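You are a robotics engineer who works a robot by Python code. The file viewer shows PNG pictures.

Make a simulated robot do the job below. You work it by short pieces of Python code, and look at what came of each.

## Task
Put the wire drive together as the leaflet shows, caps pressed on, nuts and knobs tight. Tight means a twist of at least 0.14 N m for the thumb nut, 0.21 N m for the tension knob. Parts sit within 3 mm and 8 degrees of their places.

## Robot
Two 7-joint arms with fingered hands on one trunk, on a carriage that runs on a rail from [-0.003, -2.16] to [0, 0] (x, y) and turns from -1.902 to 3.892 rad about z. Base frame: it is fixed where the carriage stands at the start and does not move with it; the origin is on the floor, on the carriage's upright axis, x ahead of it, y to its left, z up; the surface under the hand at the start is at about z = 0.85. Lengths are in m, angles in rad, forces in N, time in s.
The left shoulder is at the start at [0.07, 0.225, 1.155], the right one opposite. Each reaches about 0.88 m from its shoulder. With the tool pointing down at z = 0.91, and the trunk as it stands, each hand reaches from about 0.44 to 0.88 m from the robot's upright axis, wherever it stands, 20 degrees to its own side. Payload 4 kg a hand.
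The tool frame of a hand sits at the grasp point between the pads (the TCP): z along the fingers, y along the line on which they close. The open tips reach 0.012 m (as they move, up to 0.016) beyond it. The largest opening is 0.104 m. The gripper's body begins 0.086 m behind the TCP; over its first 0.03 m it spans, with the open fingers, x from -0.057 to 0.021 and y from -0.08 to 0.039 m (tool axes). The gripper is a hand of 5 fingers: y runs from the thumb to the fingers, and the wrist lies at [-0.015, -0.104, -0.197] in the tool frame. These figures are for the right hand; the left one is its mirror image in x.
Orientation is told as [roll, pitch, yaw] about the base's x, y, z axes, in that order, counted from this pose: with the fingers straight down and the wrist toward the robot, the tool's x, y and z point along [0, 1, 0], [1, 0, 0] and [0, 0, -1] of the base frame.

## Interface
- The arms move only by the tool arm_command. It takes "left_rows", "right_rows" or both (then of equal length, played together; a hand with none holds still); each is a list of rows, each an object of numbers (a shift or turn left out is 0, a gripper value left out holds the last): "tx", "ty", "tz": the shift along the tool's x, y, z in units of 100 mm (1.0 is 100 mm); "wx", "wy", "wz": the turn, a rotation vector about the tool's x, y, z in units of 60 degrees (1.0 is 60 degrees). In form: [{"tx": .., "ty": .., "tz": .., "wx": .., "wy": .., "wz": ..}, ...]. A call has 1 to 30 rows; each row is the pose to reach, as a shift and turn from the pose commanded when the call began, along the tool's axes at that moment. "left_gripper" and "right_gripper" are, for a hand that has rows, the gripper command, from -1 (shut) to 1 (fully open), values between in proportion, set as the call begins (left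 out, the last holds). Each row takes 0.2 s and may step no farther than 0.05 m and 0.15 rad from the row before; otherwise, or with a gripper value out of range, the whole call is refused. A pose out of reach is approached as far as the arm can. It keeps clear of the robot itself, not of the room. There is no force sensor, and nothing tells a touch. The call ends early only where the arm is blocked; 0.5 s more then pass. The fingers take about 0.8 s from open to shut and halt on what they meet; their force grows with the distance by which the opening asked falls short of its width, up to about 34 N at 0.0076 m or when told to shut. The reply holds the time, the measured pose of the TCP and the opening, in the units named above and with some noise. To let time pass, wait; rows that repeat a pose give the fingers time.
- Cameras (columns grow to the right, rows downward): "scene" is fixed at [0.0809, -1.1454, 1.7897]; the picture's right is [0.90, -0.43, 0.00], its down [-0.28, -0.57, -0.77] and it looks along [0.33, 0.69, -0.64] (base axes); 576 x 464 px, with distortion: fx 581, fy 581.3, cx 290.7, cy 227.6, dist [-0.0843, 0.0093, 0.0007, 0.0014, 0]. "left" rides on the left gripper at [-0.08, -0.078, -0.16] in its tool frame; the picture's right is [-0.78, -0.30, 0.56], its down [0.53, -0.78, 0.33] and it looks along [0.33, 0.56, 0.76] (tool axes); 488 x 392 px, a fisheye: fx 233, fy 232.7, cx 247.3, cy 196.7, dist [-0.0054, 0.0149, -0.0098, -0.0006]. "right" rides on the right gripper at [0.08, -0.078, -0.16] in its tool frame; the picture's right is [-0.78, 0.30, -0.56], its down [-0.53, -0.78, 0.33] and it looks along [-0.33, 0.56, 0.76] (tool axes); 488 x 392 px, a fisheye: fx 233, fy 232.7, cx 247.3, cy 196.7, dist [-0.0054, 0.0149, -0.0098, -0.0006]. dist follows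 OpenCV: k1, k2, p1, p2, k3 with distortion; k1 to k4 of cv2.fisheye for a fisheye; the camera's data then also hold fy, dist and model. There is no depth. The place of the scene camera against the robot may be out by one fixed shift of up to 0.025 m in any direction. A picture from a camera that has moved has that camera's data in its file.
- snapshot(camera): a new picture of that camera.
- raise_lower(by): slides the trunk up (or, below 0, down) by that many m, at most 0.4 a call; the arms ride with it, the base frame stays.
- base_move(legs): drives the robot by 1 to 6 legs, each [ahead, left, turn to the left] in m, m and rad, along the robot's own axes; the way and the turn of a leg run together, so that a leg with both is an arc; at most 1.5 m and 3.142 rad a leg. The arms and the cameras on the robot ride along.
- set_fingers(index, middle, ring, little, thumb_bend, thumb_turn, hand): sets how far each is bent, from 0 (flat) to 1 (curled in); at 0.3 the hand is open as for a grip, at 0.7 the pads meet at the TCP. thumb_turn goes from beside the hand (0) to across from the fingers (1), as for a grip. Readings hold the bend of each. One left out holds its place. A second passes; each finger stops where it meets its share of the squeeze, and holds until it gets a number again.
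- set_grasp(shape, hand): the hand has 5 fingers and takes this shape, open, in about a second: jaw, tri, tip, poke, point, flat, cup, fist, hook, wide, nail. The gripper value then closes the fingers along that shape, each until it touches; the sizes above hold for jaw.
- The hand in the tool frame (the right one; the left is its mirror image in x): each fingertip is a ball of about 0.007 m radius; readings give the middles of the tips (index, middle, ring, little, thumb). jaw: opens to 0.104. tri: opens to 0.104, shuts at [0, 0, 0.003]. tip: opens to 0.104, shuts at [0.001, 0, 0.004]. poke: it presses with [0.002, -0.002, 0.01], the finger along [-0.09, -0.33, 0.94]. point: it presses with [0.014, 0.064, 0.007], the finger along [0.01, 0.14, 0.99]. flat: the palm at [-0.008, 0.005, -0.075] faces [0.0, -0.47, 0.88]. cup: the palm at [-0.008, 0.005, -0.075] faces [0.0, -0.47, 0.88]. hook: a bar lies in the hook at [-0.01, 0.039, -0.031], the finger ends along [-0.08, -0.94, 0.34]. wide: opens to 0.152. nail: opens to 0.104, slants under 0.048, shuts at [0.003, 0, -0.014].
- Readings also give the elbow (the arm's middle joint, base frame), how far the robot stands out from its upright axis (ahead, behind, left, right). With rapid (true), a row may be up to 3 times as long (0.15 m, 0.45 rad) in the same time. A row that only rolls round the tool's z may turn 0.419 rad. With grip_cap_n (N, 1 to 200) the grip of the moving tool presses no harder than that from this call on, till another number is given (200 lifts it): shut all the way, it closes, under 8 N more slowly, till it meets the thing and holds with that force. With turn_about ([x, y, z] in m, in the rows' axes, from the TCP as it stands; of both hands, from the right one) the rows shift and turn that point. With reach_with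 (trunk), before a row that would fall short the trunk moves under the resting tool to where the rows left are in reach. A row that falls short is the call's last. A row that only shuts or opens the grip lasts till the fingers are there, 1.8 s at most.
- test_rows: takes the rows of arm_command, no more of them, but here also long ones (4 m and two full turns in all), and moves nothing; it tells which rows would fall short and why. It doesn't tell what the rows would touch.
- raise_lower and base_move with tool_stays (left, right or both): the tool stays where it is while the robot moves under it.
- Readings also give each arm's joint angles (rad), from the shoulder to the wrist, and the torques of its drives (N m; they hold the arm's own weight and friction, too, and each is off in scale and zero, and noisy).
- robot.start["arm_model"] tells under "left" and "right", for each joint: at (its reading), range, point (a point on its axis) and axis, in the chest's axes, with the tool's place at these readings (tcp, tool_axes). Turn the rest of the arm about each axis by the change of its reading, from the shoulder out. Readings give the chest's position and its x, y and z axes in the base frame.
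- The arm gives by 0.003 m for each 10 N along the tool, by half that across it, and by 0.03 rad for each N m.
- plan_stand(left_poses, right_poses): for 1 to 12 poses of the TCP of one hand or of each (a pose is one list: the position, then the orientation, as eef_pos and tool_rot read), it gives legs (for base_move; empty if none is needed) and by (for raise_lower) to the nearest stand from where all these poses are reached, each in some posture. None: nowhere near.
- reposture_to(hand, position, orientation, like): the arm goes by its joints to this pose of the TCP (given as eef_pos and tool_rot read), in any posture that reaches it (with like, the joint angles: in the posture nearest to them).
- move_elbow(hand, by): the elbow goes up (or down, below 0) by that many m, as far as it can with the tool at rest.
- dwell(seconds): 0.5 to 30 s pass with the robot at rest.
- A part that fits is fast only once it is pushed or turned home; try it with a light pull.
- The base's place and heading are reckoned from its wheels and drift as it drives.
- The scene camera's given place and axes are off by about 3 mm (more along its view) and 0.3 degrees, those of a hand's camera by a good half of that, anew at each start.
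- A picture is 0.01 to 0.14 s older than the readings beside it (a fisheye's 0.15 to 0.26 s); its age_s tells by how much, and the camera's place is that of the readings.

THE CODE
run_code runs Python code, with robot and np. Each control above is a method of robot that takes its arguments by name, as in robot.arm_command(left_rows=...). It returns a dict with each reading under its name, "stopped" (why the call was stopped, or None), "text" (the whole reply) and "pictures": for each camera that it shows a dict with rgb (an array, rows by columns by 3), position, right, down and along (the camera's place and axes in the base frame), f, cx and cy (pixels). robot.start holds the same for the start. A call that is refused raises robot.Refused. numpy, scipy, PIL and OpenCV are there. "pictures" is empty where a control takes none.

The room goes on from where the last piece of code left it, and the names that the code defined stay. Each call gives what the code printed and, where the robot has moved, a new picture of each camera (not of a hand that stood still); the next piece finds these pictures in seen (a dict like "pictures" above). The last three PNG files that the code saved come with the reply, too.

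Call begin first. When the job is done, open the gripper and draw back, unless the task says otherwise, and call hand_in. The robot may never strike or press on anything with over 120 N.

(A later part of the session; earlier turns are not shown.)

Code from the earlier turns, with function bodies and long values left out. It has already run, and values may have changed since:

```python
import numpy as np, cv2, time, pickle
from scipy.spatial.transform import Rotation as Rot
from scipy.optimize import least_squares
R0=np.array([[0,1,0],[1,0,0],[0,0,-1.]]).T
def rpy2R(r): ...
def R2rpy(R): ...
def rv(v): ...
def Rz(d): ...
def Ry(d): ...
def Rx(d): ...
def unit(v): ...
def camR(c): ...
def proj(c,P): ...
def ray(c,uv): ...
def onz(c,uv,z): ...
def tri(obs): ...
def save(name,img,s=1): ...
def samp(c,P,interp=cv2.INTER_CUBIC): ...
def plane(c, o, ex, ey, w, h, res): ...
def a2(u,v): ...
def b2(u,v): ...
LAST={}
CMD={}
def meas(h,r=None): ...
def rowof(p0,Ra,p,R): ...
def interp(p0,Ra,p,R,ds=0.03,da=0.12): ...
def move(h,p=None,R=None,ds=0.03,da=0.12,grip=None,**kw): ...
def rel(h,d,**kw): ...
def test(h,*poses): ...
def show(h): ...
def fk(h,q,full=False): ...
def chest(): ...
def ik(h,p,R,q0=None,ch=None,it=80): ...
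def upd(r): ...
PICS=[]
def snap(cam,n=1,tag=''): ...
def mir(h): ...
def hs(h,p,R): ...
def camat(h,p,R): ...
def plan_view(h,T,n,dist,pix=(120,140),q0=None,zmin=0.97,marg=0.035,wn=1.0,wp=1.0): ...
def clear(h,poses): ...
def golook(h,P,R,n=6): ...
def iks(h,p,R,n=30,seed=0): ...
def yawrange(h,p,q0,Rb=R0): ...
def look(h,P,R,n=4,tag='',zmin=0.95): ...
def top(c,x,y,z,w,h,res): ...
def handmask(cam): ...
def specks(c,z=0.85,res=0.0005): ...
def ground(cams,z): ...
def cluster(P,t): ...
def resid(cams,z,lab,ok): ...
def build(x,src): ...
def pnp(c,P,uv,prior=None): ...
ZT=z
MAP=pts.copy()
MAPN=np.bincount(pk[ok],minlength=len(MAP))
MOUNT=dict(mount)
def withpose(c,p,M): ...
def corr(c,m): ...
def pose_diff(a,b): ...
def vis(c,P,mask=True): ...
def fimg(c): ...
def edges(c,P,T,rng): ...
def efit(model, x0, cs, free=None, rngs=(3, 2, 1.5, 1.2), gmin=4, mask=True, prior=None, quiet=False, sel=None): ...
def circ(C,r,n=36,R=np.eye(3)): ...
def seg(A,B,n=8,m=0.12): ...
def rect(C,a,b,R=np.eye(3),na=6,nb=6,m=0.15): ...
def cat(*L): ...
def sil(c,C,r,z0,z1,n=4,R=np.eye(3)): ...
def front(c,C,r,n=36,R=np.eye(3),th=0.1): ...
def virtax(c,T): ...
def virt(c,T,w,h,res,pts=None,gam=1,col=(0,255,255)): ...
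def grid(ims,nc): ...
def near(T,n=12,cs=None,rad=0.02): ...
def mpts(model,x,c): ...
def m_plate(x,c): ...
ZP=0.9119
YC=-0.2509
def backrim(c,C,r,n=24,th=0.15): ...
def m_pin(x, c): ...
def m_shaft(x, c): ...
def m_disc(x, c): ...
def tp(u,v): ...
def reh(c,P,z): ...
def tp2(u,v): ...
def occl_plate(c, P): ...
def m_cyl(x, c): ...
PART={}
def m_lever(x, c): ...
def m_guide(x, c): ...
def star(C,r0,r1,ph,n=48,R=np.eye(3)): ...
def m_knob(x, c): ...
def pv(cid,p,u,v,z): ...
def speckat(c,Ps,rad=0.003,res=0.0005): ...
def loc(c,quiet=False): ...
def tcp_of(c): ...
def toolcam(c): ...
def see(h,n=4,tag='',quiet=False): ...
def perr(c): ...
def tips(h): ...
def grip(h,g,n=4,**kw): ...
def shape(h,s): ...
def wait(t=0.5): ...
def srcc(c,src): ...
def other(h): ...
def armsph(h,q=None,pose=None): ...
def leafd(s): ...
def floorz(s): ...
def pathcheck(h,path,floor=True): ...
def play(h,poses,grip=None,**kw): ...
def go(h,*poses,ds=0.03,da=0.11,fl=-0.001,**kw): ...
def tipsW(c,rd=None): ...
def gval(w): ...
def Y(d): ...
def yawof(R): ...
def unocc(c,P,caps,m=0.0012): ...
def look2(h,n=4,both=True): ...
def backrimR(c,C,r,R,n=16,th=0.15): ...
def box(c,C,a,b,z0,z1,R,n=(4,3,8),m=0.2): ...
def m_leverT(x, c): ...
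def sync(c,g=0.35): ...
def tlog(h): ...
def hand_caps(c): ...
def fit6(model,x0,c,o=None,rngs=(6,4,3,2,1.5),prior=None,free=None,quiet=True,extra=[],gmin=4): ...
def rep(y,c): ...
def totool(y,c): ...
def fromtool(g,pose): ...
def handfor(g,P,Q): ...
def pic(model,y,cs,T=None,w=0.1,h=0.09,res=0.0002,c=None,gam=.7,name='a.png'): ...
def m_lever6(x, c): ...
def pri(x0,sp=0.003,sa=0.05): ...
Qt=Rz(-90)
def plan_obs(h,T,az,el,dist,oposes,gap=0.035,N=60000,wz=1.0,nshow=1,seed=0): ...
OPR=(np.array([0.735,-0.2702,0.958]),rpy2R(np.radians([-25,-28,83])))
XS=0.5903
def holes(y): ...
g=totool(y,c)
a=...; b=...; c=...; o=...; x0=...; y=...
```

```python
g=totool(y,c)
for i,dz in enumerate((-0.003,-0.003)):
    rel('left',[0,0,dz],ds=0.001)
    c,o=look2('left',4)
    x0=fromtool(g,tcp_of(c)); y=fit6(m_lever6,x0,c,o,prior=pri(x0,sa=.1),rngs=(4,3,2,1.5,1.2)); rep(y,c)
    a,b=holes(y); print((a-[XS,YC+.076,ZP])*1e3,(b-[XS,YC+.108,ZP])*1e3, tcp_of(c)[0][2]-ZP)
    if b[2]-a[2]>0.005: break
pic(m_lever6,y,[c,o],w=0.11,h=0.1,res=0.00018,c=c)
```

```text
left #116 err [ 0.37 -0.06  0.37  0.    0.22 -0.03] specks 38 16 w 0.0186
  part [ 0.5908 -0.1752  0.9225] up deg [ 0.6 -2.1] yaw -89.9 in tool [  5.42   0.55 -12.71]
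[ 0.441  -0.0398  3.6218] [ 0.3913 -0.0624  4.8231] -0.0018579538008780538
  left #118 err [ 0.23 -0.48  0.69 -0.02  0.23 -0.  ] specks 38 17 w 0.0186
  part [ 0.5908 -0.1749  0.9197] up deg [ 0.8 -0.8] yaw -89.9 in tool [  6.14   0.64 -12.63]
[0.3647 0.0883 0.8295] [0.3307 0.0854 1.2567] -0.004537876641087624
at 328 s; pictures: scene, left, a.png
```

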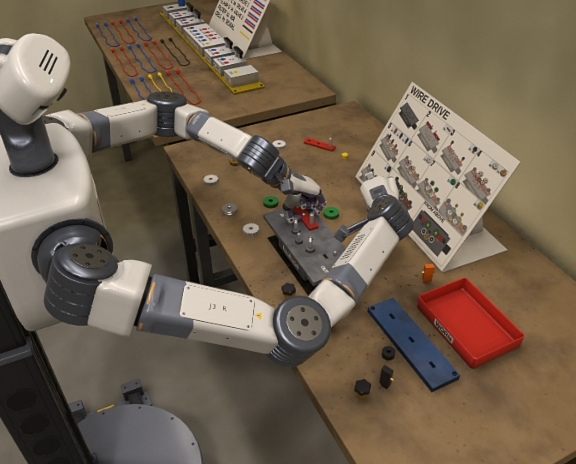

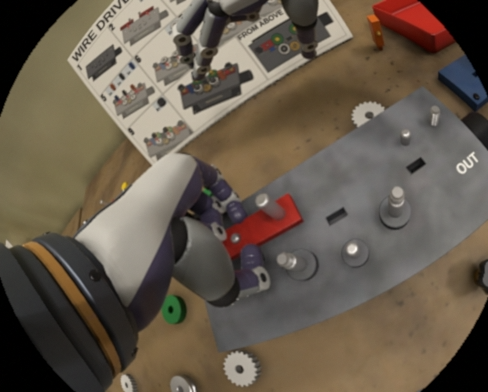

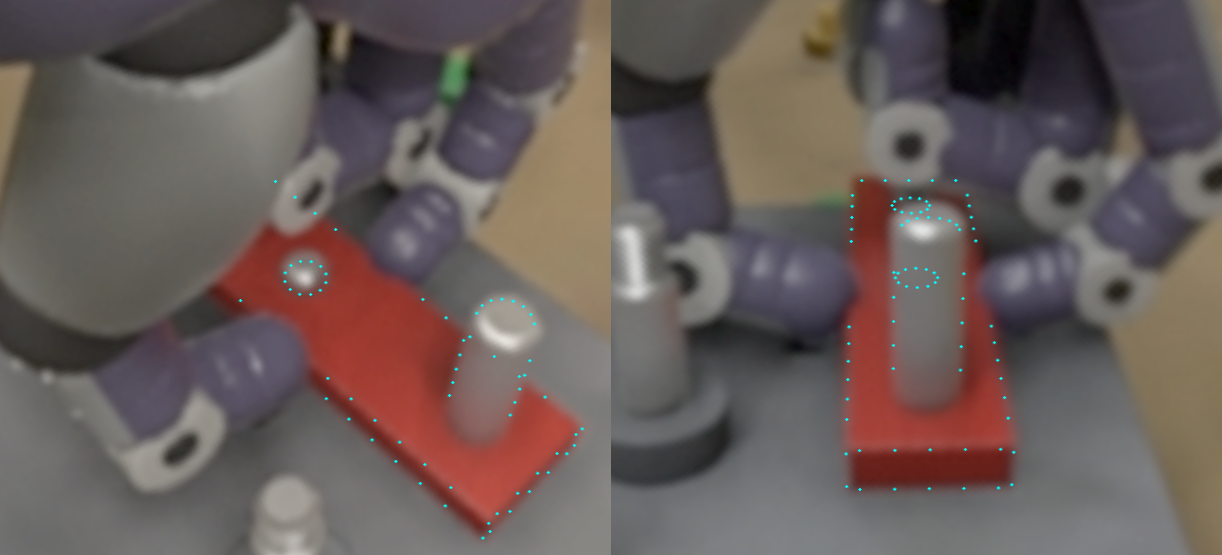

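```python
rel('left',[0,0,-0.0015],ds=0.001)
grip('left',gval(0.032),n=2); rel('left',[0,0,0.06],ds=0.01); move('left',[0.60,-0.10,1.0],R0)
c,o=look2('left',4); sync(c)
x0=np.r_[XS,YC+.076,ZP+.0075,0,0,-np.pi/2]; y=fit6(m_lever6,x0,c,o,prior=pri(x0,sa=.1),rngs=(4,3,2,1.5,1.2)); rep(y,c)
pic(m_lever6,y,[c,o],w=0.12,h=0.09,res=0.00018,c=c)
```

```text
left #120 err [ 0.09 -1.41  0.05  0.03 -0.03 -0.02] specks 59 19 w 0.0318
  part [ 0.5905 -0.1751  0.9191] up deg [0.1 0. ] yaw -89.6 in tool [-73.75  -9.64  80.87]
at 334 s; pictures: scene, left, a.png
```

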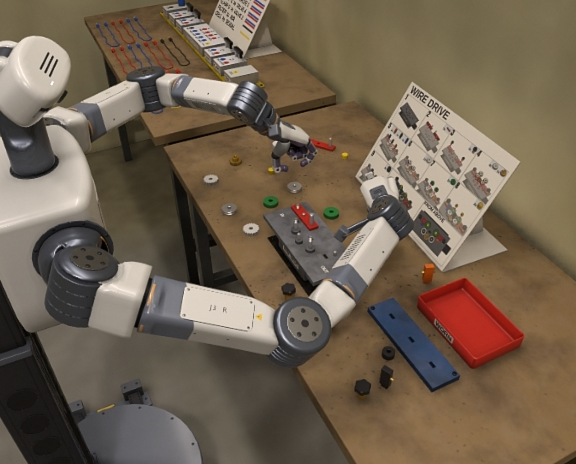

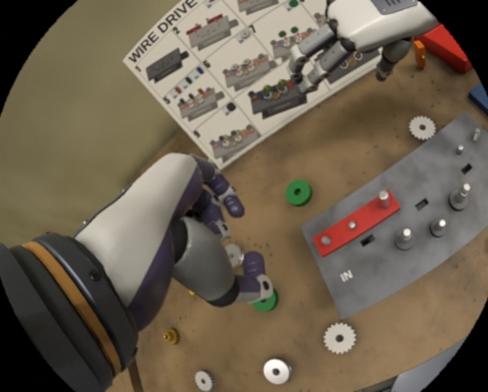

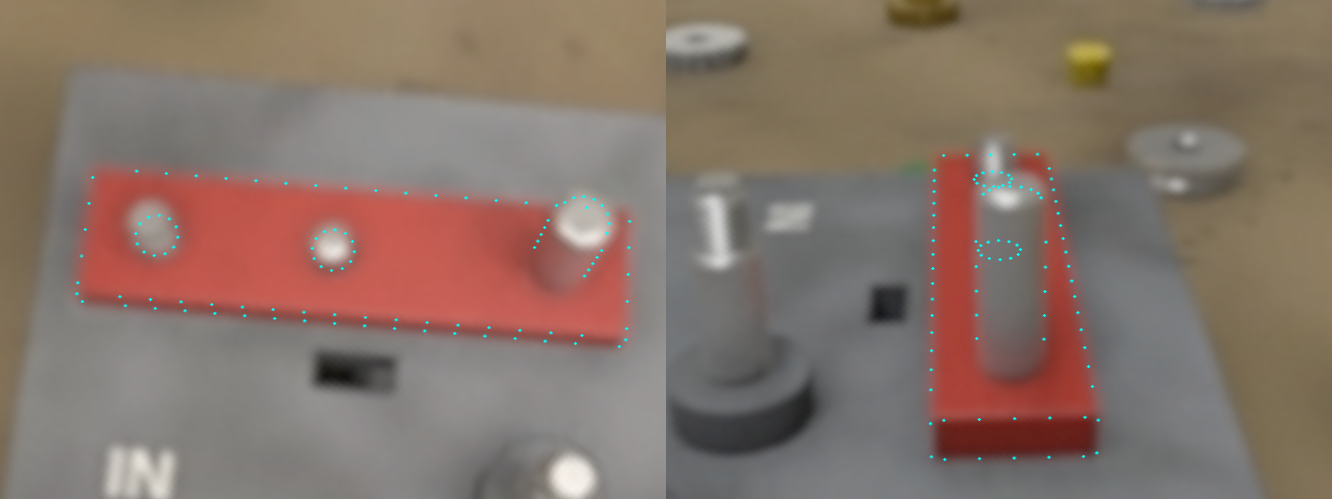

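```python
DONE={'leverL':y.copy()}
go('right',(OPR[0]+[0,-0.03,0.05],OPR[1]),([0.68,-0.42,1.06],OPR[1]),([0.56,-0.55,1.08],R0))
x=PART['lever2']; yl=np.degrees(x[3]); u=np.array([np.cos(x[3]),np.sin(x[3]),0]); Rg=Y(yl+90)
gp=np.r_[x[:2],0]+u*0.008+Rg[:,0]*0.002
print(test('left',(gp+[0,0,0.95],Rg),(gp+[0,0,0.843],Rg)))
print(test('left',(np.array([0.8636,0.0916,0.93]),Y(10)),(np.array([0.8636,0.0916,0.863]),Y(10))))
print(robot.plan_stand(left_poses=[[*map(float,gp[:2]),0.843,0,0,float(np.radians(yl+90))],[0.8636,0.0916,0.863,0,0,0.2]])['text'])
print(LAST['chest position'],LAST['robot x, y, heading'])
```

```text
left hand would fall short: row 1, 2 (row 1: the arm is stretched; short by 0.027 m and 0.035 rad; no clear posture reaches the last pose from here; with reach_with the robot looks for a place from which the rows are in reach)
left fingertips at the last pose, as now bent (base frame): [[0.852, 0.195, 0.856], [0.823, 0.189, 0.889], [0.812, 0.201, 0.898], [0.804, 0.211, 0.904], [0.813, 0.169, 0.857]]
left hand would fall short: row 1, 2 (row 1: the arm is stretched; short by 0.041 m and 0.017 rad; no clear posture reaches the last pose from here; with reach_with the robot looks for a place from which the rows are in reach)
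left fingertips at the last pose, as now bent (base frame): [[0.886, 0.094, 0.876], [0.858, 0.1, 0.909], [0.852, 0.116, 0.918], [0.849, 0.127, 0.924], [0.84, 0.086, 0.877]]
legs: [[-0.0001, 0.224, 0.0], [0.0, 0.0, -1.047]]
by: -0.1
[-0.0001, -0.2306, 1.167] [0.0018, -0.2365, -0.006]
at 338 s; pictures: scene, right
```

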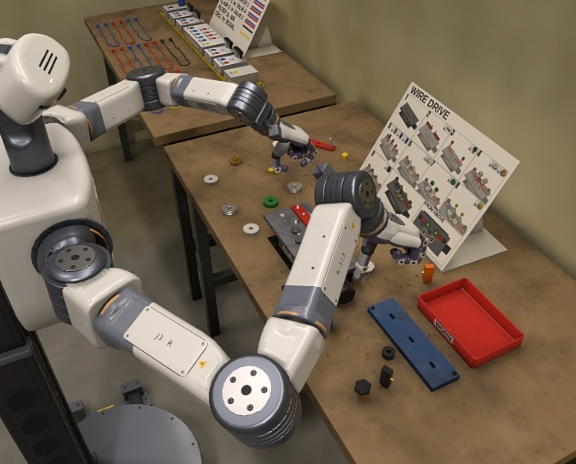

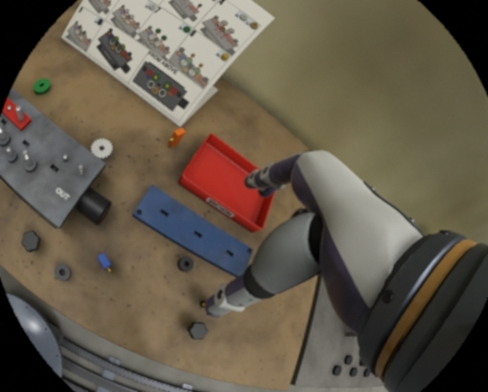

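```python
src=r'''
WT=[np.eye(3),np.zeros(3)]   # robot's reported base frame -> my map frame
RAW={}
def applyW():
    Q,t=WT
    for h in('left','right'):
        LAST[h+'_eef_pos']=(Q@np.array(RAW[h+'_eef_pos'])+t).tolist(); LAST[h+'_tool_rot']=R2rpy(Q@rpy2R(RAW[h+'_tool_rot'])).tolist()
    LAST['chest position']=(Q@np.array(RAW['chest position'])+t).tolist(); LAST['chest axes']=(np.array(RAW['chest axes'])@Q.T).tolist()
def upd(r):
    RAW.update(r); LAST.update(r); applyW()
    if r.get('stopped'): print('STOPPED:',r['stopped'])
    return r
def snap(cam,n=1,tag=''):
    cs=[robot.snapshot(camera=cam)['pictures'][cam] for _ in range(n)]
    c=dict(cs[-1]); c['rgb']=np.mean([x['rgb'] for x in cs],0).round().astype(np.uint8) if n>1 else c['rgb']
    if cam!='scene': c=withpose(c,WT[0]@c['position']+WT[1],WT[0]@camR(c))
    c['cam']=cam; c['tag']=tag; c['rd']={k:v for k,v in LAST.items() if k not in('pictures','text','arm_model')}
    c['cmd']={k:(v[0].copy(),v[1].copy()) for k,v in CMD.items()}
    c['id']=len(PICS); PICS.append(c); return c
def prior_cam(c):
    h=c['cam']; a=corr(c,MOUNT[h,'cam']); b=srcc(c,'meas'); d=pose_diff(a,b)/2
    return withpose(a,a['position']+d[:3],rv(d[3:])@camR(a))
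def loc(c,quiet=False,wide=False):
    h=c['cam']; c0=prior_cam(c); c1=c0; n=0; e=np.zeros(1); k_=8 if wide else 1
    for rad in((0.007,0.003,0.002) if wide else (0.003,0.0015)):
        dd=MAP-c1['position']; D=np.linalg.norm(dd,axis=1)
        v=vis(c1,MAP)&(D<0.5)&(-dd[:,2]/D>0.3)&occl_plate(c1,MAP)&(MAPN>=4)
        ob=speckat(c1,[(k,MAP[k]) for k in np.where(v)[0]],rad); n=len(ob)
        if n<3: break
        P=MAP[[o[0] for o in ob]]; uv=np.array([o[1] for o in ob]); m=np.zeros(6); w=np.ones((n,1))
        for sc in(3,1,.5,.3,.2):
            m=least_squares(lambda m:np.r_[((proj(corr(c0,m),P)-uv)*w).ravel()/0.12,m[:3]/0.0006/k_,m[3:]/0.0012/k_],m,x_scale=1e-3,max_nfev=5).x
            e=np.linalg.norm(proj(corr(c0,m),P)-uv,axis=1); w=(1/(1+(e/sc)**2))[:,None]**.5
        c1=corr(c0,m)
    c1['nin']=int((e<0.35).sum()) if n>=3 else 0; c1['c0']=(c0['position'],camR(c0))
    if not quiet: print(f"  loc {h} #{c['id']} specks {c1['nin']}/{n} med {np.median(e):.2f} shift",(pose_diff(c0,c1)[:3]*1e3).round(1),np.degrees(pose_diff(c0,c1)[3:]).round(2))
    return c1
def rebase(legs,hs_=('left','right')):
    r=upd(robot.base_move(legs=legs)); wait(0.8); print(LAST['robot x, y, heading'],LAST['chest position'])
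    cs=[loc(snap(h,4),wide=True) for h in hs_]; good=[c for c in cs if c['nin']>=15]; assert good
    yaw=np.mean([Rot.from_matrix(camR(c)@c['c0'][1].T).as_rotvec()[2] for c in good]); Q=rv([0,0,yaw])
    t=np.mean([c['position']-Q@c['c0'][0] for c in good],0); t[2]=0
    WT[0],WT[1]=Q@WT[0],Q@WT[1]+t; applyW(); print('W',np.degrees(Rot.from_matrix(WT[0]).as_rotvec()[2]).round(2),WT[1])
    for h in('left','right'): CMD[h]=meas(h)
    for c in good: sync(c,0.7)
    return cs
'''
open('lib11.py','w').write(src); RAW0=dict(LAST); exec(src); RAW.update(RAW0)
move('left',[0.58,0.02,1.06],R0); move('right',[0.60,-0.42,1.08],R0)
cs=rebase([[0,0.2,0],[0,0,-0.436]])
show('left'); show('right')
```

```text
[-0.0001, -0.0291, -0.436] [0.0, -0.0301, 1.172]
  loc left #122 specks 66/70 med 0.11 shift [-0.5 -0.5  0.6] [0.02 0.03 0.05]
  loc right #123 specks 55/58 med 0.13 shift [-0.4 -1.5 -0.3] [ 0.12  0.03 -0.01]
W 0.02 [-0.0005 -0.0012  0.    ]
left pos [ 0.6318 -0.0493  1.0598] rpy [  0.1   0.1 -25.2] err mm [ 0.1 -0.2 -0.2] deg [ 0.06  0.01 -0.02] w 0.0318 q [ 1.51  0.99 -1.23  1.9   1.13 -1.44  0.88]
right pos [ 0.4634 -0.4566  1.0805] rpy [  0.   -0.1 -25.3] err mm [ 0.4 -0.3  0.5] deg [-0.06 -0.03  0.06] w 0.1027 q [ 1.55  0.79 -1.23  1.82  1.09 -1.53  0.96]
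at 345 s; pictures: scene, right, left
```

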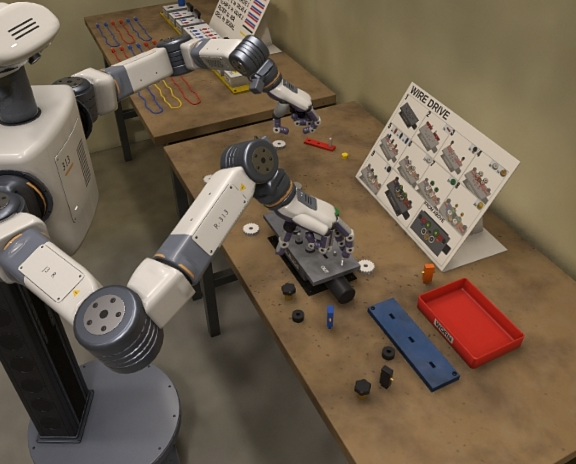

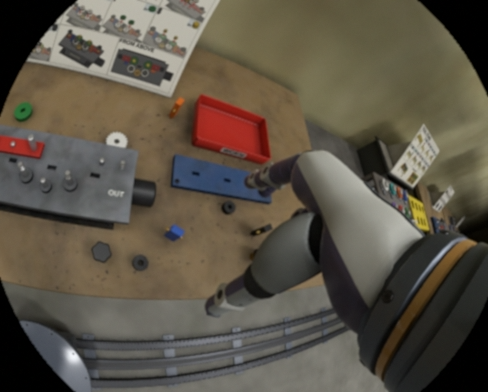

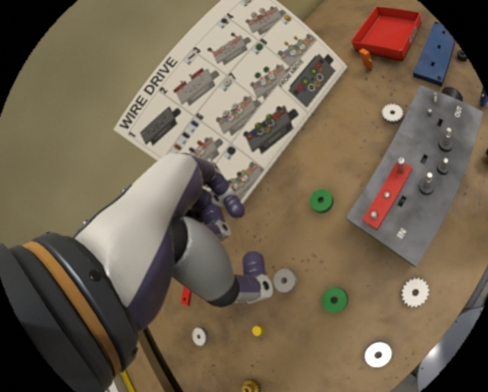

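```python
WT[0]=np.eye(3); WT[1]=np.zeros(3); applyW()
src=r'''
def pick_lever(h,x,side):
    # side=+90: hand yaw = lever yaw+90 (left hand); -90 for the right hand
    yl=np.degrees(x[3]); u=np.array([np.cos(x[3]),np.sin(x[3]),0]); Rg=Y(yl+side)
    gp=np.r_[x[:2],0]+u*0.008+Rg[:,0]*(0.002 if h=='left' else -0.002)
    grip(h,gval(0.034)); go(h,(gp+[0,0,0.93],Rg))
    c,_=look2(h,both=False); sync(c,0.6)
    y=fit6(m_leverT,np.r_[x[:2],0.8573,x[3],0.007],c,free=[0,1,3],quiet=False); x=y
    yl=np.degrees(x[3]); u=np.array([np.cos(x[3]),np.sin(x[3]),0]); Rg=Y(yl+side)
    gp=np.r_[x[:2],0]+u*0.008+Rg[:,0]*(0.002 if h=='left' else -0.002)
    move(h,gp+[0,0,ZT+0.002],Rg,ds=0.012); move(h,gp+[0,0,ZT-0.0072],ds=0.003)
    grip(h,-1,n=1,grip_cap_n=5); wait(1.2); tlog(h)
    c1,_=look2(h,both=False); x0=np.r_[x[:2],0.8573,0,0,x[3]]
    y=fit6(m_lever6,x0,c1,prior=pri(x0,0.002,0.01)); rep(y,c1); g=totool(y,c1)
    rel(h,[0,0,0.016],ds=0.008); c2,_=look2(h,both=False); tlog(h)
    x0=fromtool(g,tcp_of(c2)); y2=fit6(m_lever6,x0,c2,prior=pri(x0,0.001,0.04),rngs=(3,2,1.5)); rep(y2,c2)
    save('a.png',grid([virt(k,yy[:3],0.10,0.09,0.0002,mpts(m_lever6,yy,k),gam=.7) for k,yy in((c1,y),(c2,y2))],2))
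    return g
'''
open('lib12.py','w').write(src); exec(src)
for b in(-130,-150): print(b,test('left',(np.array([0.54,0.085,0.95]),Y(b/2)),(np.array([0.54,0.085,0.95]),Y(b)),(np.array([0.54,0.085,0.843]),Y(b))))
g=pick_lever('left',PART['lever2'],90)
```

```text
-130 every row is in reach
left fingertips at the last pose, as now bent (base frame): [[0.524, 0.069, 0.857], [0.55, 0.083, 0.89], [0.564, 0.075, 0.899], [0.574, 0.068, 0.905], [0.554, 0.105, 0.858]]
-150 every row is in reach
left fingertips at the last pose, as now bent (base frame): [[0.519, 0.076, 0.857], [0.548, 0.08, 0.89], [0.559, 0.067, 0.899], [0.566, 0.057, 0.905], [0.56, 0.099, 0.858]]
  left #124 err [-0.17  0.97  0.04 -0.02  0.16  0.1 ] specks 19  w 0.0327
  fit [ 0.8276  0.1888  0.8573 -0.9772  0.007 ] n 65 views 1 mad 0.14
  t 355.2 w 19.1 [[-2.4, 17.1, -12.4], [9.0, -3.8, -57.6], [-3.0, -18.4, -15.6]]
  left #125 err [-0.16 -0.46  1.2   0.01  0.12 -0.12] specks 9  w 0.0191
  part [0.8276 0.1878 0.858 ] up deg [0.5 1.8] yaw -56.0 in tool [  5.47  -0.22 -13.86]
  left #126 err [ 0.65 -0.47  0.58 -0.04  0.18 -0.13] specks 12  w 0.0191
  t 357.3 w 19.1 [[-2.4, 17.1, -12.4], [9.0, -3.8, -57.6], [-2.0, -18.2, -14.7]]
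  part [0.8284 0.1878 0.8734] up deg [1.6 1.4] yaw -56.9 in tool [  5.51  -0.25 -13.83]
at 357 s; pictures: scene, left, a.png
```

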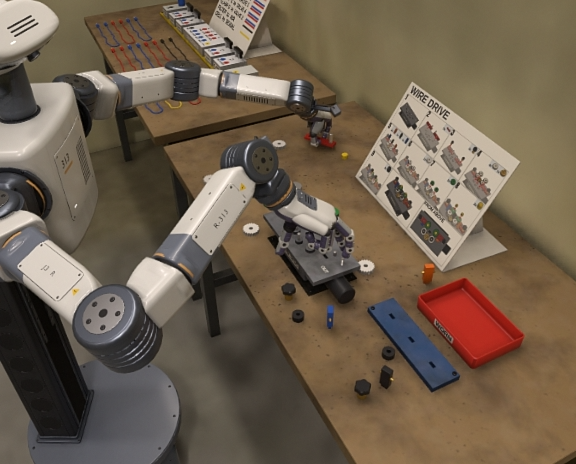

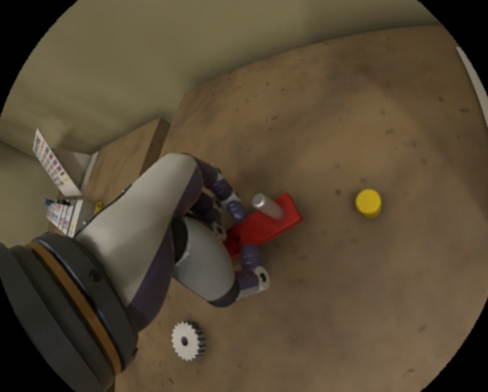

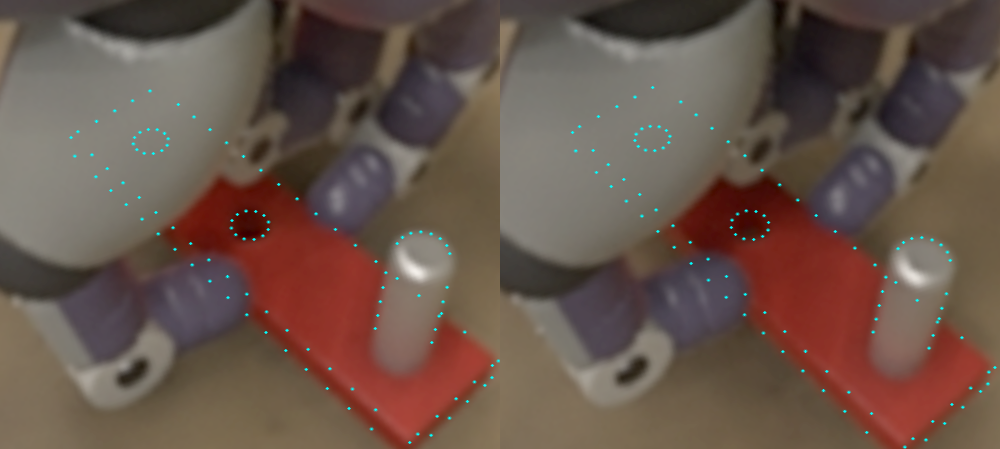

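```python
rel('left',[0,0,0.07],ds=0.008)
go('left',([0.70,0.12,0.93],Y(-10)),([0.54,0.085,0.93],Y(-75)),([0.54,0.085,0.93],Y(-140)),ds=0.015,da=0.07)
move('left',[0.54,0.085,0.86],ds=0.012); c,_=look2('left',both=False); sync(c,0.6); tlog('left')
move('left',[0.54,0.085,ZT-0.0055],ds=0.003); grip('left',gval(0.032),n=2); rel('left',[0,0,0.09],ds=0.012)
c,_=look2('left',both=False)
x0=fromtool(g,(np.array([0.54,0.085,ZT-0.006]),Y(-140)))
y=fit6(m_leverT,np.r_[x0[:2],0.8573,np.radians(130),0.007],c,free=[0,1,3],quiet=False); LV2=y
go('left',([0.62,0.14,1.0],Y(-70)),([0.70,0.17,1.0],Y(0)))
save('a.png',virt(c,y[:3],0.14,0.11,0.0003,mpts(m_leverT,y,c),gam=.7))
```

```text
left #127 err [ 1.06  0.66  0.88 -0.06 -0.18 -0.15] specks 28  w 0.0187
  t 371.3 w 18.7 [[-2.7, 15.9, -13.7], [9.0, -3.8, -57.6], [-2.9, -19.7, -14.2]]
  left #128 err [ 0.91 -0.05 -0.39 -0.04 -0.09 -0.08] specks 48  w 0.0321
  fit [0.5432 0.0812 0.8573 2.2683 0.007 ] n 67 views 1 mad 0.23
at 382 s; pictures: scene, left, a.png
```

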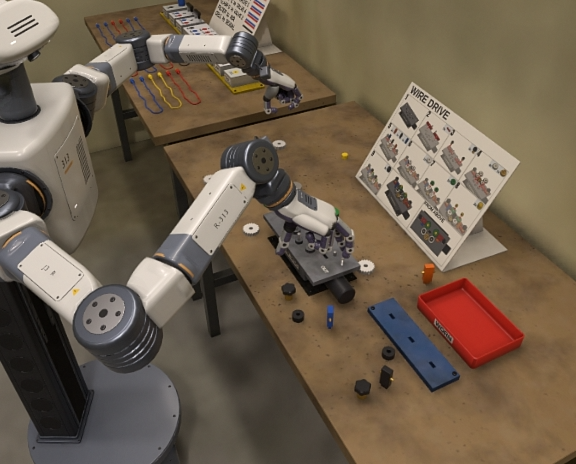

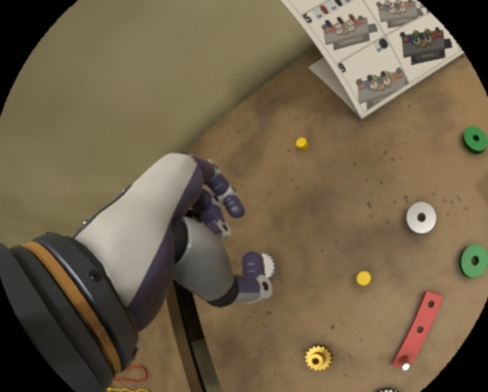

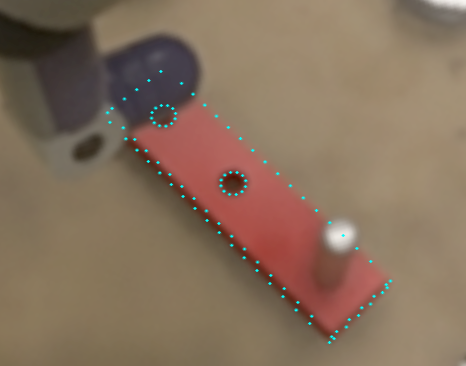

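```python
src=r'''
def m_round(R_,h_,rh,rim_only=False):
    def m(x,c): # centre of the top face, rotvec
        R=rv(x[3:6]); C=x[:3]; L=[circ(C,R_,44,R)[:2]]
        if not rim_only: L+=[front(c,C+R@[0,0,-h_],R_,30,R,th=0.25)]
        if rh>0: L.append(circ(C,rh,16,R)[:2])
        return cat(*L)
    return m
M_CAP=m_round(0.0089,0.0128,0)
'''
open('lib13.py','w').write(src); exec(src)
shape('left','tri'); grip('left',gval(0.032))
p=np.r_[PART['cap2'][:2],0]; Rg=Y(0)
go('left',(p+[0,0,0.93],Rg)); move('left',p+[0,0,0.885],ds=0.015)
c,_=look2('left',both=False); sync(c,0.5)
y=fit6(M_CAP,np.r_[p[:2],0.863,0,0,0],c,free=[0,1],quiet=False); p=np.r_[y[:2],0]
gp=p-Rg[:,1]*0.0015
move('left',gp+[0,0,ZT+0.0128],ds=0.006)
grip('left',-1,n=1,grip_cap_n=8); wait(1.2); tlog('left')
c1,_=look2('left',both=False); x0=np.r_[p[:2],0.863,0,0,0]; y=fit6(M_CAP,x0,c1,free=[0,1]); rep(y,c1); g=totool(y,c1)
rel('left',[0,0,0.012],ds=0.004); c2,_=look2('left',both=False); tlog('left')
x0=fromtool(g,tcp_of(c2)); y2=fit6(M_CAP,x0,c2,prior=pri(x0,0.001,0.04),rngs=(3,2,1.5)); rep(y2,c2)
save('a.png',grid([virt(k,yy[:3],0.07,0.07,0.00014,mpts(M_CAP,yy,k),gam=.7) for k,yy in((c1,y),(c2,y2))],2))
```

```text
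left #129 err [-0.87  0.38 -0.85  0.18 -0.04  0.11] specks 18  w 0.032
  fit [0.8635 0.0917 0.863  0.     0.     0.    ] n 53 views 1 mad 0.19
  t 392.7 w 12.3 [[-9.1, 12.0, 4.4], [8.9, 11.0, 3.7], [0.3, -14.4, 2.0]]
  left #130 err [-0.07  0.17  0.22  0.09 -0.02  0.03] specks 15  w 0.0123
  part [0.8636 0.0921 0.863 ] up deg [0. 0.] yaw 0.0 in tool [0.26 1.69 0.17]
  left #131 err [-0.13 -0.14  0.82  0.08 -0.02  0.06] specks 16  w 0.0123
  t 395.0 w 12.3 [[-9.1, 12.0, 4.4], [8.9, 11.0, 3.7], [0.3, -14.4, 2.0]]
  part [0.8633 0.0913 0.8762] up deg [ 0.8 -3.2] yaw 0.1 in tool [-0.29  1.41 -0.43]
at 395 s; pictures: scene, left, a.png
```

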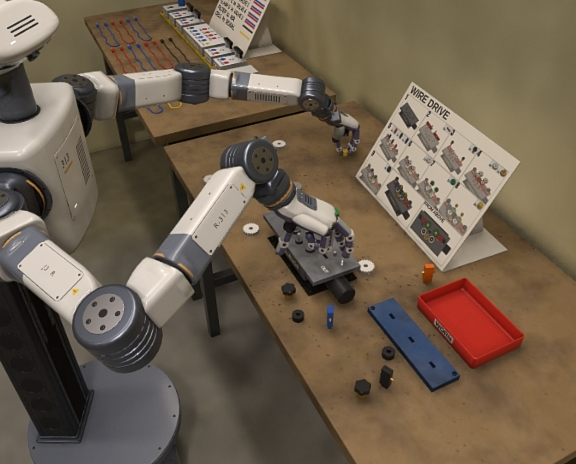

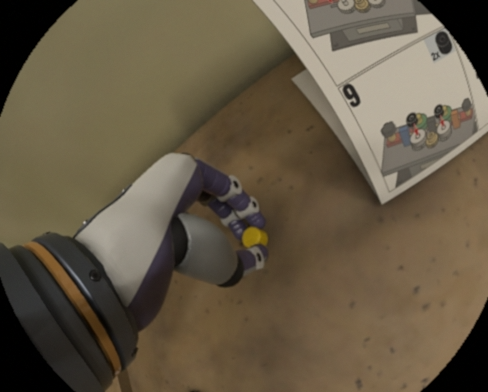

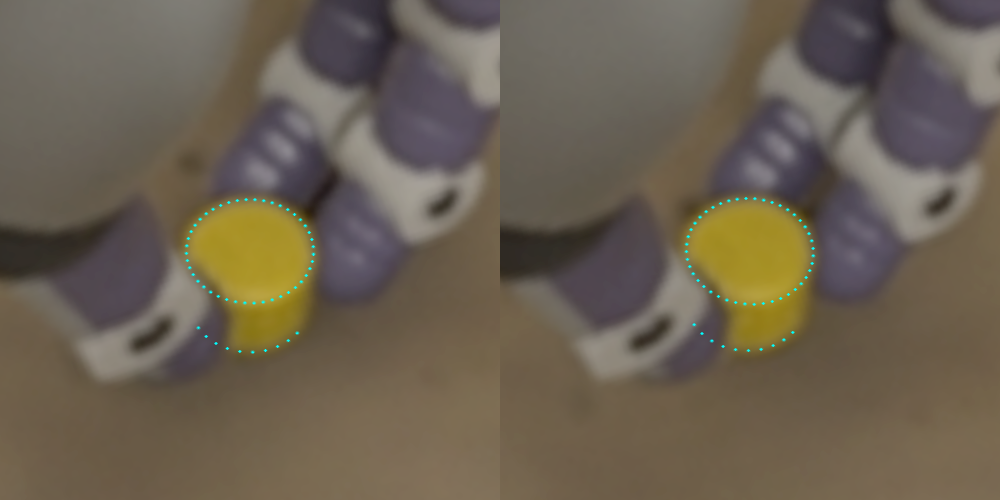

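```python
rel('left',[0,0,0.02],ds=0.01); move('left',[0.72,0.12,0.895],ds=0.02); move('left',[0.72,0.12,ZT+0.0128],ds=0.006)
grip('left',gval(0.03),n=2); rel('left',[0,0,0.07],ds=0.012)
c,_=look2('left',both=False); sync(c)
y=fit6(M_CAP,np.r_[0.7217,0.12,0.863,0,0,0],c,free=[0,1],quiet=False); PART['cap2'][:2]=y[:2]
go('left',([0.66,0.38,1.10],Y(0)))
shape('right','nail')
go('right',([0.52,-0.2,1.05],Y(15)),([0.53,0.03,1.0],Y(40)))
g=pick_lever('right',LV2,-90)
```

```text
left #132 err [-0.09 -0.54  0.29  0.06 -0.07  0.02] specks 52  w 0.0308
  fit [0.7204 0.1183 0.863  0.     0.     0.    ] n 52 views 1 mad 0.09
  right #133 err [ 0.18 -0.37 -1.02  0.21 -0.13 -0.04] specks 41  w 0.0335
  fit [0.5435 0.0815 0.8573 2.2713 0.007 ] n 66 views 1 mad 0.17
NOTE ["right hand out of reach, approached as far as the arm can: row 4 (row 4: the arm would meet the robot's body; short by 0.006 m and 0.0 rad)"]
  OFF right [ 0.2  0.7 38.1] deg 0.3
NOTE ["right hand out of reach, approached as far as the arm can: row 3 (row 3: the arm would meet the robot's body; short by 0.004 m and 0.0 rad)"]
  OFF right [-0.2  0.4 45.3] deg 0.3
  OFF right [-0.3  0.3 45.3] deg 0.3
  t 420.8 w 0.0 [[5.3, 3.2, -14.0], [-9.2, -3.2, -56.9], [3.2, -7.6, -15.5]]
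  right #134 err [-0.32  0.64 45.97  0.2  -0.09 -0.24] specks 36  w 0.0
  part [0.543  0.0814 0.8584] up deg [1.3 0.2] yaw 130.5 in tool [-6.51 -0.68 30.52]
  OFF right [-0.9 -0.4 45.2] deg 0.2
  right #135 err [-0.26  0.5  44.81  0.22 -0.11 -0.21] specks 43  w 0.0
  t 422.7 w 0.0 [[5.3, 3.2, -14.0], [-9.2, -3.2, -56.9], [3.2, -7.6, -15.5]]
  part [0.537  0.0807 0.8813] up deg [2.9 1.7] yaw 130.4 in tool [-3.06 -5.64 22.45]
at 423 s; pictures: scene, right, left, a.png
```

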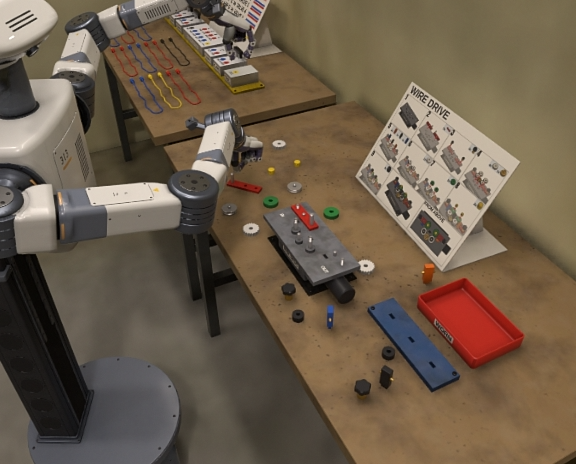

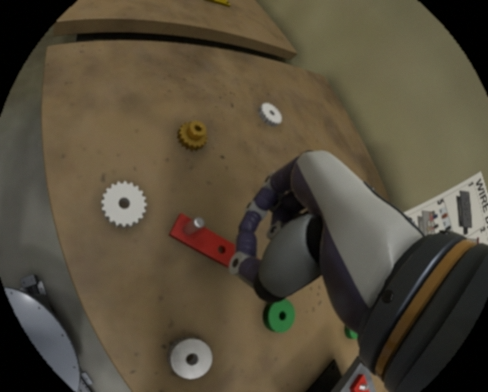

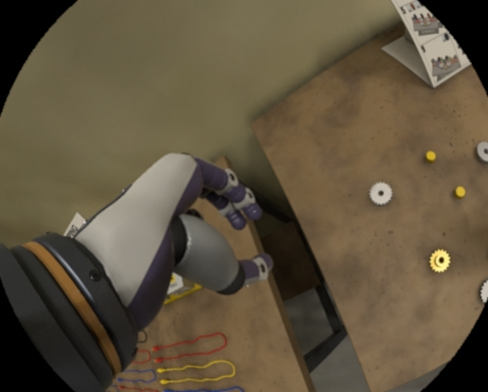

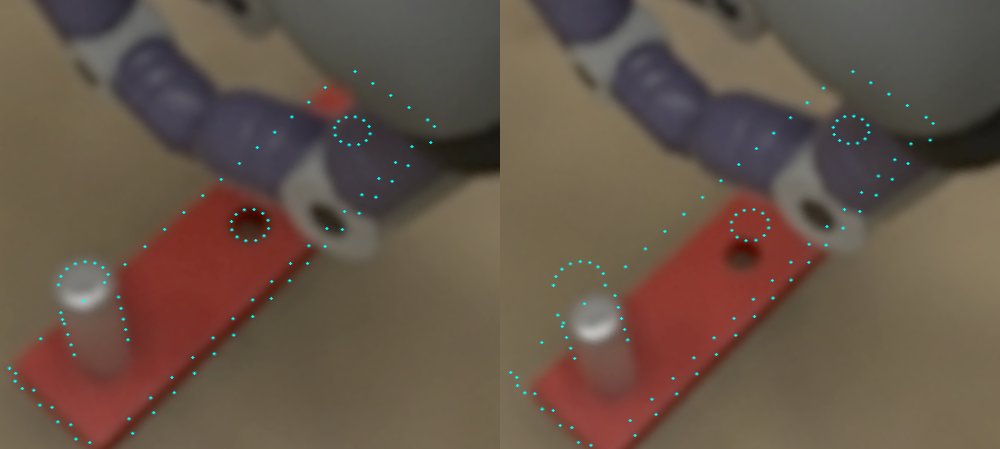

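```python
s=open('lib5.py').read()
a=s.index('def play('); b=s.index('def go(')
pl=s[a:b].replace("        if r.get('stopped'):","        if any('out of reach' in l for l in extra):\n            CMD[h]=meas(h); raise RuntimeError('fell short')\n        if r.get('stopped'):")
open('lib14.py','w').write(pl); exec(pl)
CMD['right']=tcp_of(PICS[135])
move('right',[0.53,0.0,1.02],Y(25)); move('right',[0.54,-0.30,1.08],Y(-10))
move('left',[0.66,0.10,1.12],Y(-10))
cs=rebase([[0,0,0.436],[0,-0.08,0]])
WT[0]=np.eye(3); WT[1]=np.zeros(3); applyW()
show('left'); show('right')
gp=np.r_[LV2[:2],0]; print(test('right',(gp+[0,0,1.0],Y(40)),(gp+[0,0,0.843],Y(40))))
```

```text
[0.0024, -0.1116, -0.001] [0.0012, -0.1106, 1.1817]
  loc left #136 specks 34/34 med 0.07 shift [0.6 0.9 0.2] [-0.05 -0.01 -0.04]
  loc right #137 specks 57/61 med 0.12 shift [1.4 0.1 0.3] [ 0.05  0.15 -0.1 ]
W -0.07 [0.0009 0.0011 0.    ]
left pos [0.5435 0.2871 1.1196] rpy [ 0.2 -0.1 14.8] err mm [-0.6 -0.3 -0. ] deg [ 0.06 -0.04  0.03] w 0.0308 q [ 1.38  1.23 -0.91  1.87  1.16 -1.61  0.78]
right pos [ 0.6027 -0.1251  1.0838] rpy [-0.2 -0.1 15.2] err mm [-1.5 -0.1  0.5] deg [ 0.   -0.13  0.1 ] w 0.0 q [ 1.71  0.42 -1.47  1.64  1.18 -1.35  0.99]
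every row is in reach
right fingertips at the last pose, as now bent (base frame): [[0.542, 0.087, 0.856], [0.546, 0.073, 0.899], [0.555, 0.059, 0.906], [0.561, 0.05, 0.911], [0.535, 0.079, 0.857]]
at 433 s; pictures: scene, right, left
```

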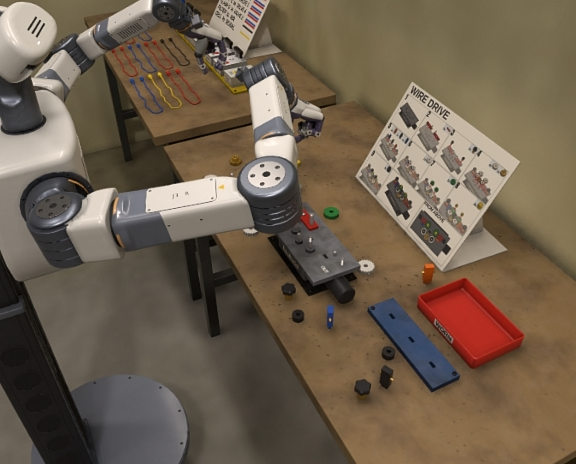

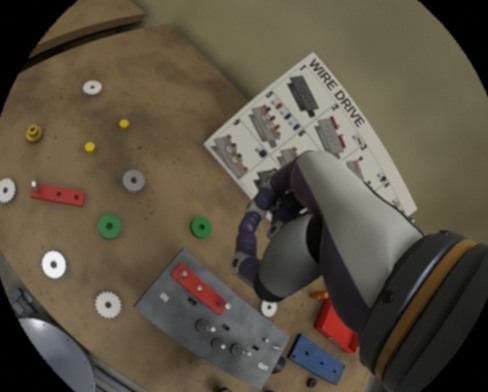

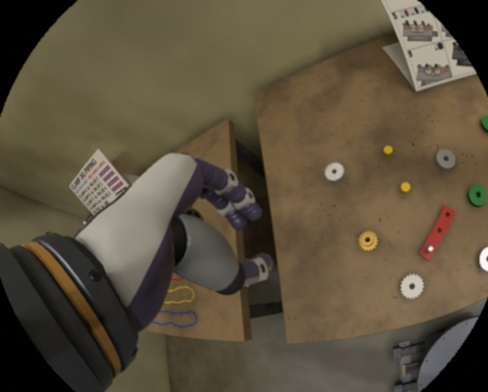

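```python
go('left',([0.55,0.42,1.15],Y(0)))
go('right',([0.54,0.06,1.0],Y(40)))
g=pick_lever('right',LV2,-90)
```

```text
right #138 err [-0.82 -0.31 -1.24  0.01 -0.12 -0.11] specks 42  w 0.0341
  fit [0.5436 0.0814 0.8573 2.2733 0.007 ] n 65 views 1 mad 0.16
  t 445.5 w 19.9 [[3.4, 17.0, -14.4], [-8.3, -3.9, -57.8], [2.2, -17.8, -15.3]]
  right #139 err [ 1.19  0.27  0.58 -0.02 -0.09  0.04] specks 31  w 0.0199
  part [0.5432 0.0824 0.8586] up deg [1.9 0.4] yaw 131.1 in tool [ -4.44  -0.63 -15.11]
  right #140 err [ 1.    0.18  0.03 -0.04 -0.03  0.03] specks 34  w 0.0198
  t 447.4 w 19.8 [[3.4, 17.0, -14.4], [-8.3, -3.9, -57.8], [2.2, -17.8, -15.3]]
  part [0.5421 0.0818 0.8756] up deg [1.4 2.1] yaw 130.6 in tool [ -4.19  -1.69 -16.58]
at 447 s; pictures: scene, right, left, a.png
```

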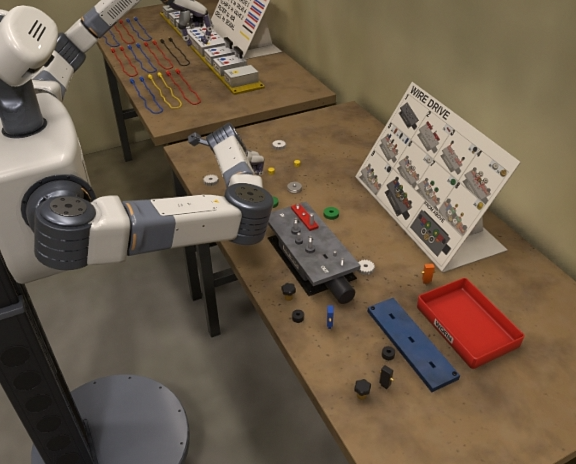

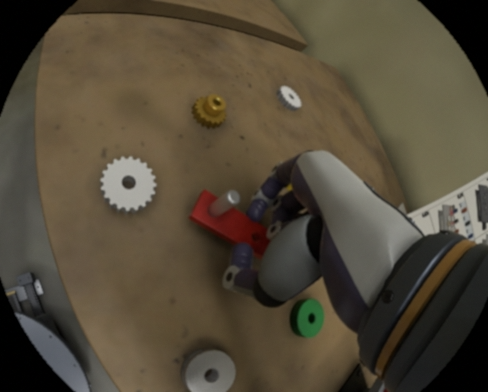

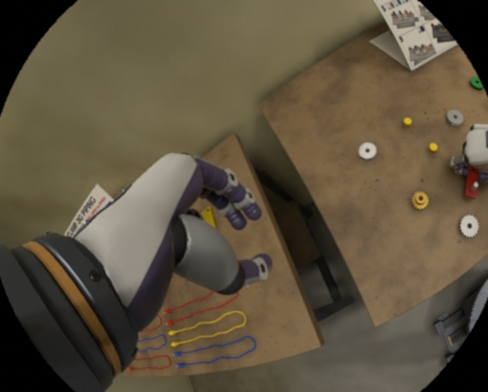

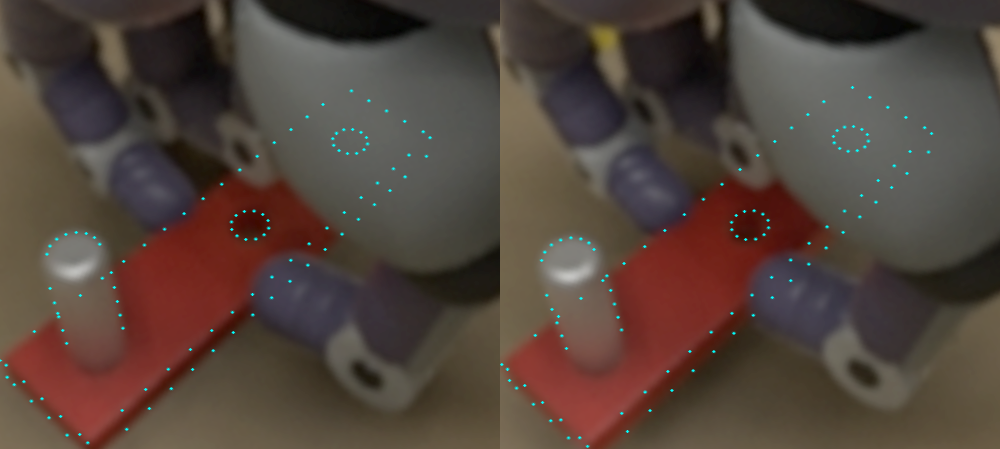

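```python
rel('right',[0,0,0.14],ds=0.008)
move('right',[0.59,-0.19,1.0],R0,ds=0.015,da=0.05); move('left',[0.60,0.22,1.10],R0)
cs=rebase([[0,-0.135,0]]); WT[0]=np.eye(3); WT[1]=np.zeros(3); applyW()
tlog('right')
def mirror(pose):
    p,R=pose; r=R2rpy(R); return np.array([p[0],2*YC-p[1],p[2]]),rpy2R([-r[0],r[1],-r[2]])
Pt=np.array([XS,YC-.076,ZP+0.007]); Qt=Rz(90)
g=(np.array([-0.0055,0,-0.0137]),R0.T@Qt)
hp=handfor(g,Pt+[0,0,0.03],Qt); move('right',*hp,ds=0.008)
OPL=mirror(OPR); OPL=(OPL[0]+[0,0.0,0.0],OPL[1])
go('left',([0.68,-0.08,1.06],OPL[1]),(OPL[0]+[0,0.03,0.05],OPL[1]),OPL)
c,o=look2('right',6)
x0=fromtool(g,tcp_of(c)); y=fit6(m_lever6,x0,c,o,prior=pri(x0),rngs=(4,3,2,1.5,1.2)); rep(y,c)
pic(m_lever6,y,[c,o],w=0.11,h=0.1,res=0.00015,c=c)
```

```text
[-0.0004, -0.242, -0.008] [-0.0009, -0.243, 1.1763]
  loc left #141 specks 58/62 med 0.09 shift [-0.6 -1.9  0.6] [ 0.04 -0.05  0.02]
  loc right #142 specks 79/84 med 0.11 shift [ 0.5 -0.8 -0.5] [ 0.08  0.04 -0.1 ]
W -0.04 [ 0.    -0.001  0.   ]
  t 460.5 w 18.6 [[3.3, 16.3, -13.3], [-8.3, -3.9, -57.8], [1.5, -18.5, -14.5]]
  right #143 err [ 0.46  0.28 -0.27  0.   -0.1  -0.04] specks 64 24 w 0.0186
  part [ 0.5901 -0.3263  0.9479] up deg [-1.2  2.2] yaw 89.7 in tool [ -5.22  -0.65 -12.98]
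at 468 s; pictures: scene, right, left, a.png
```

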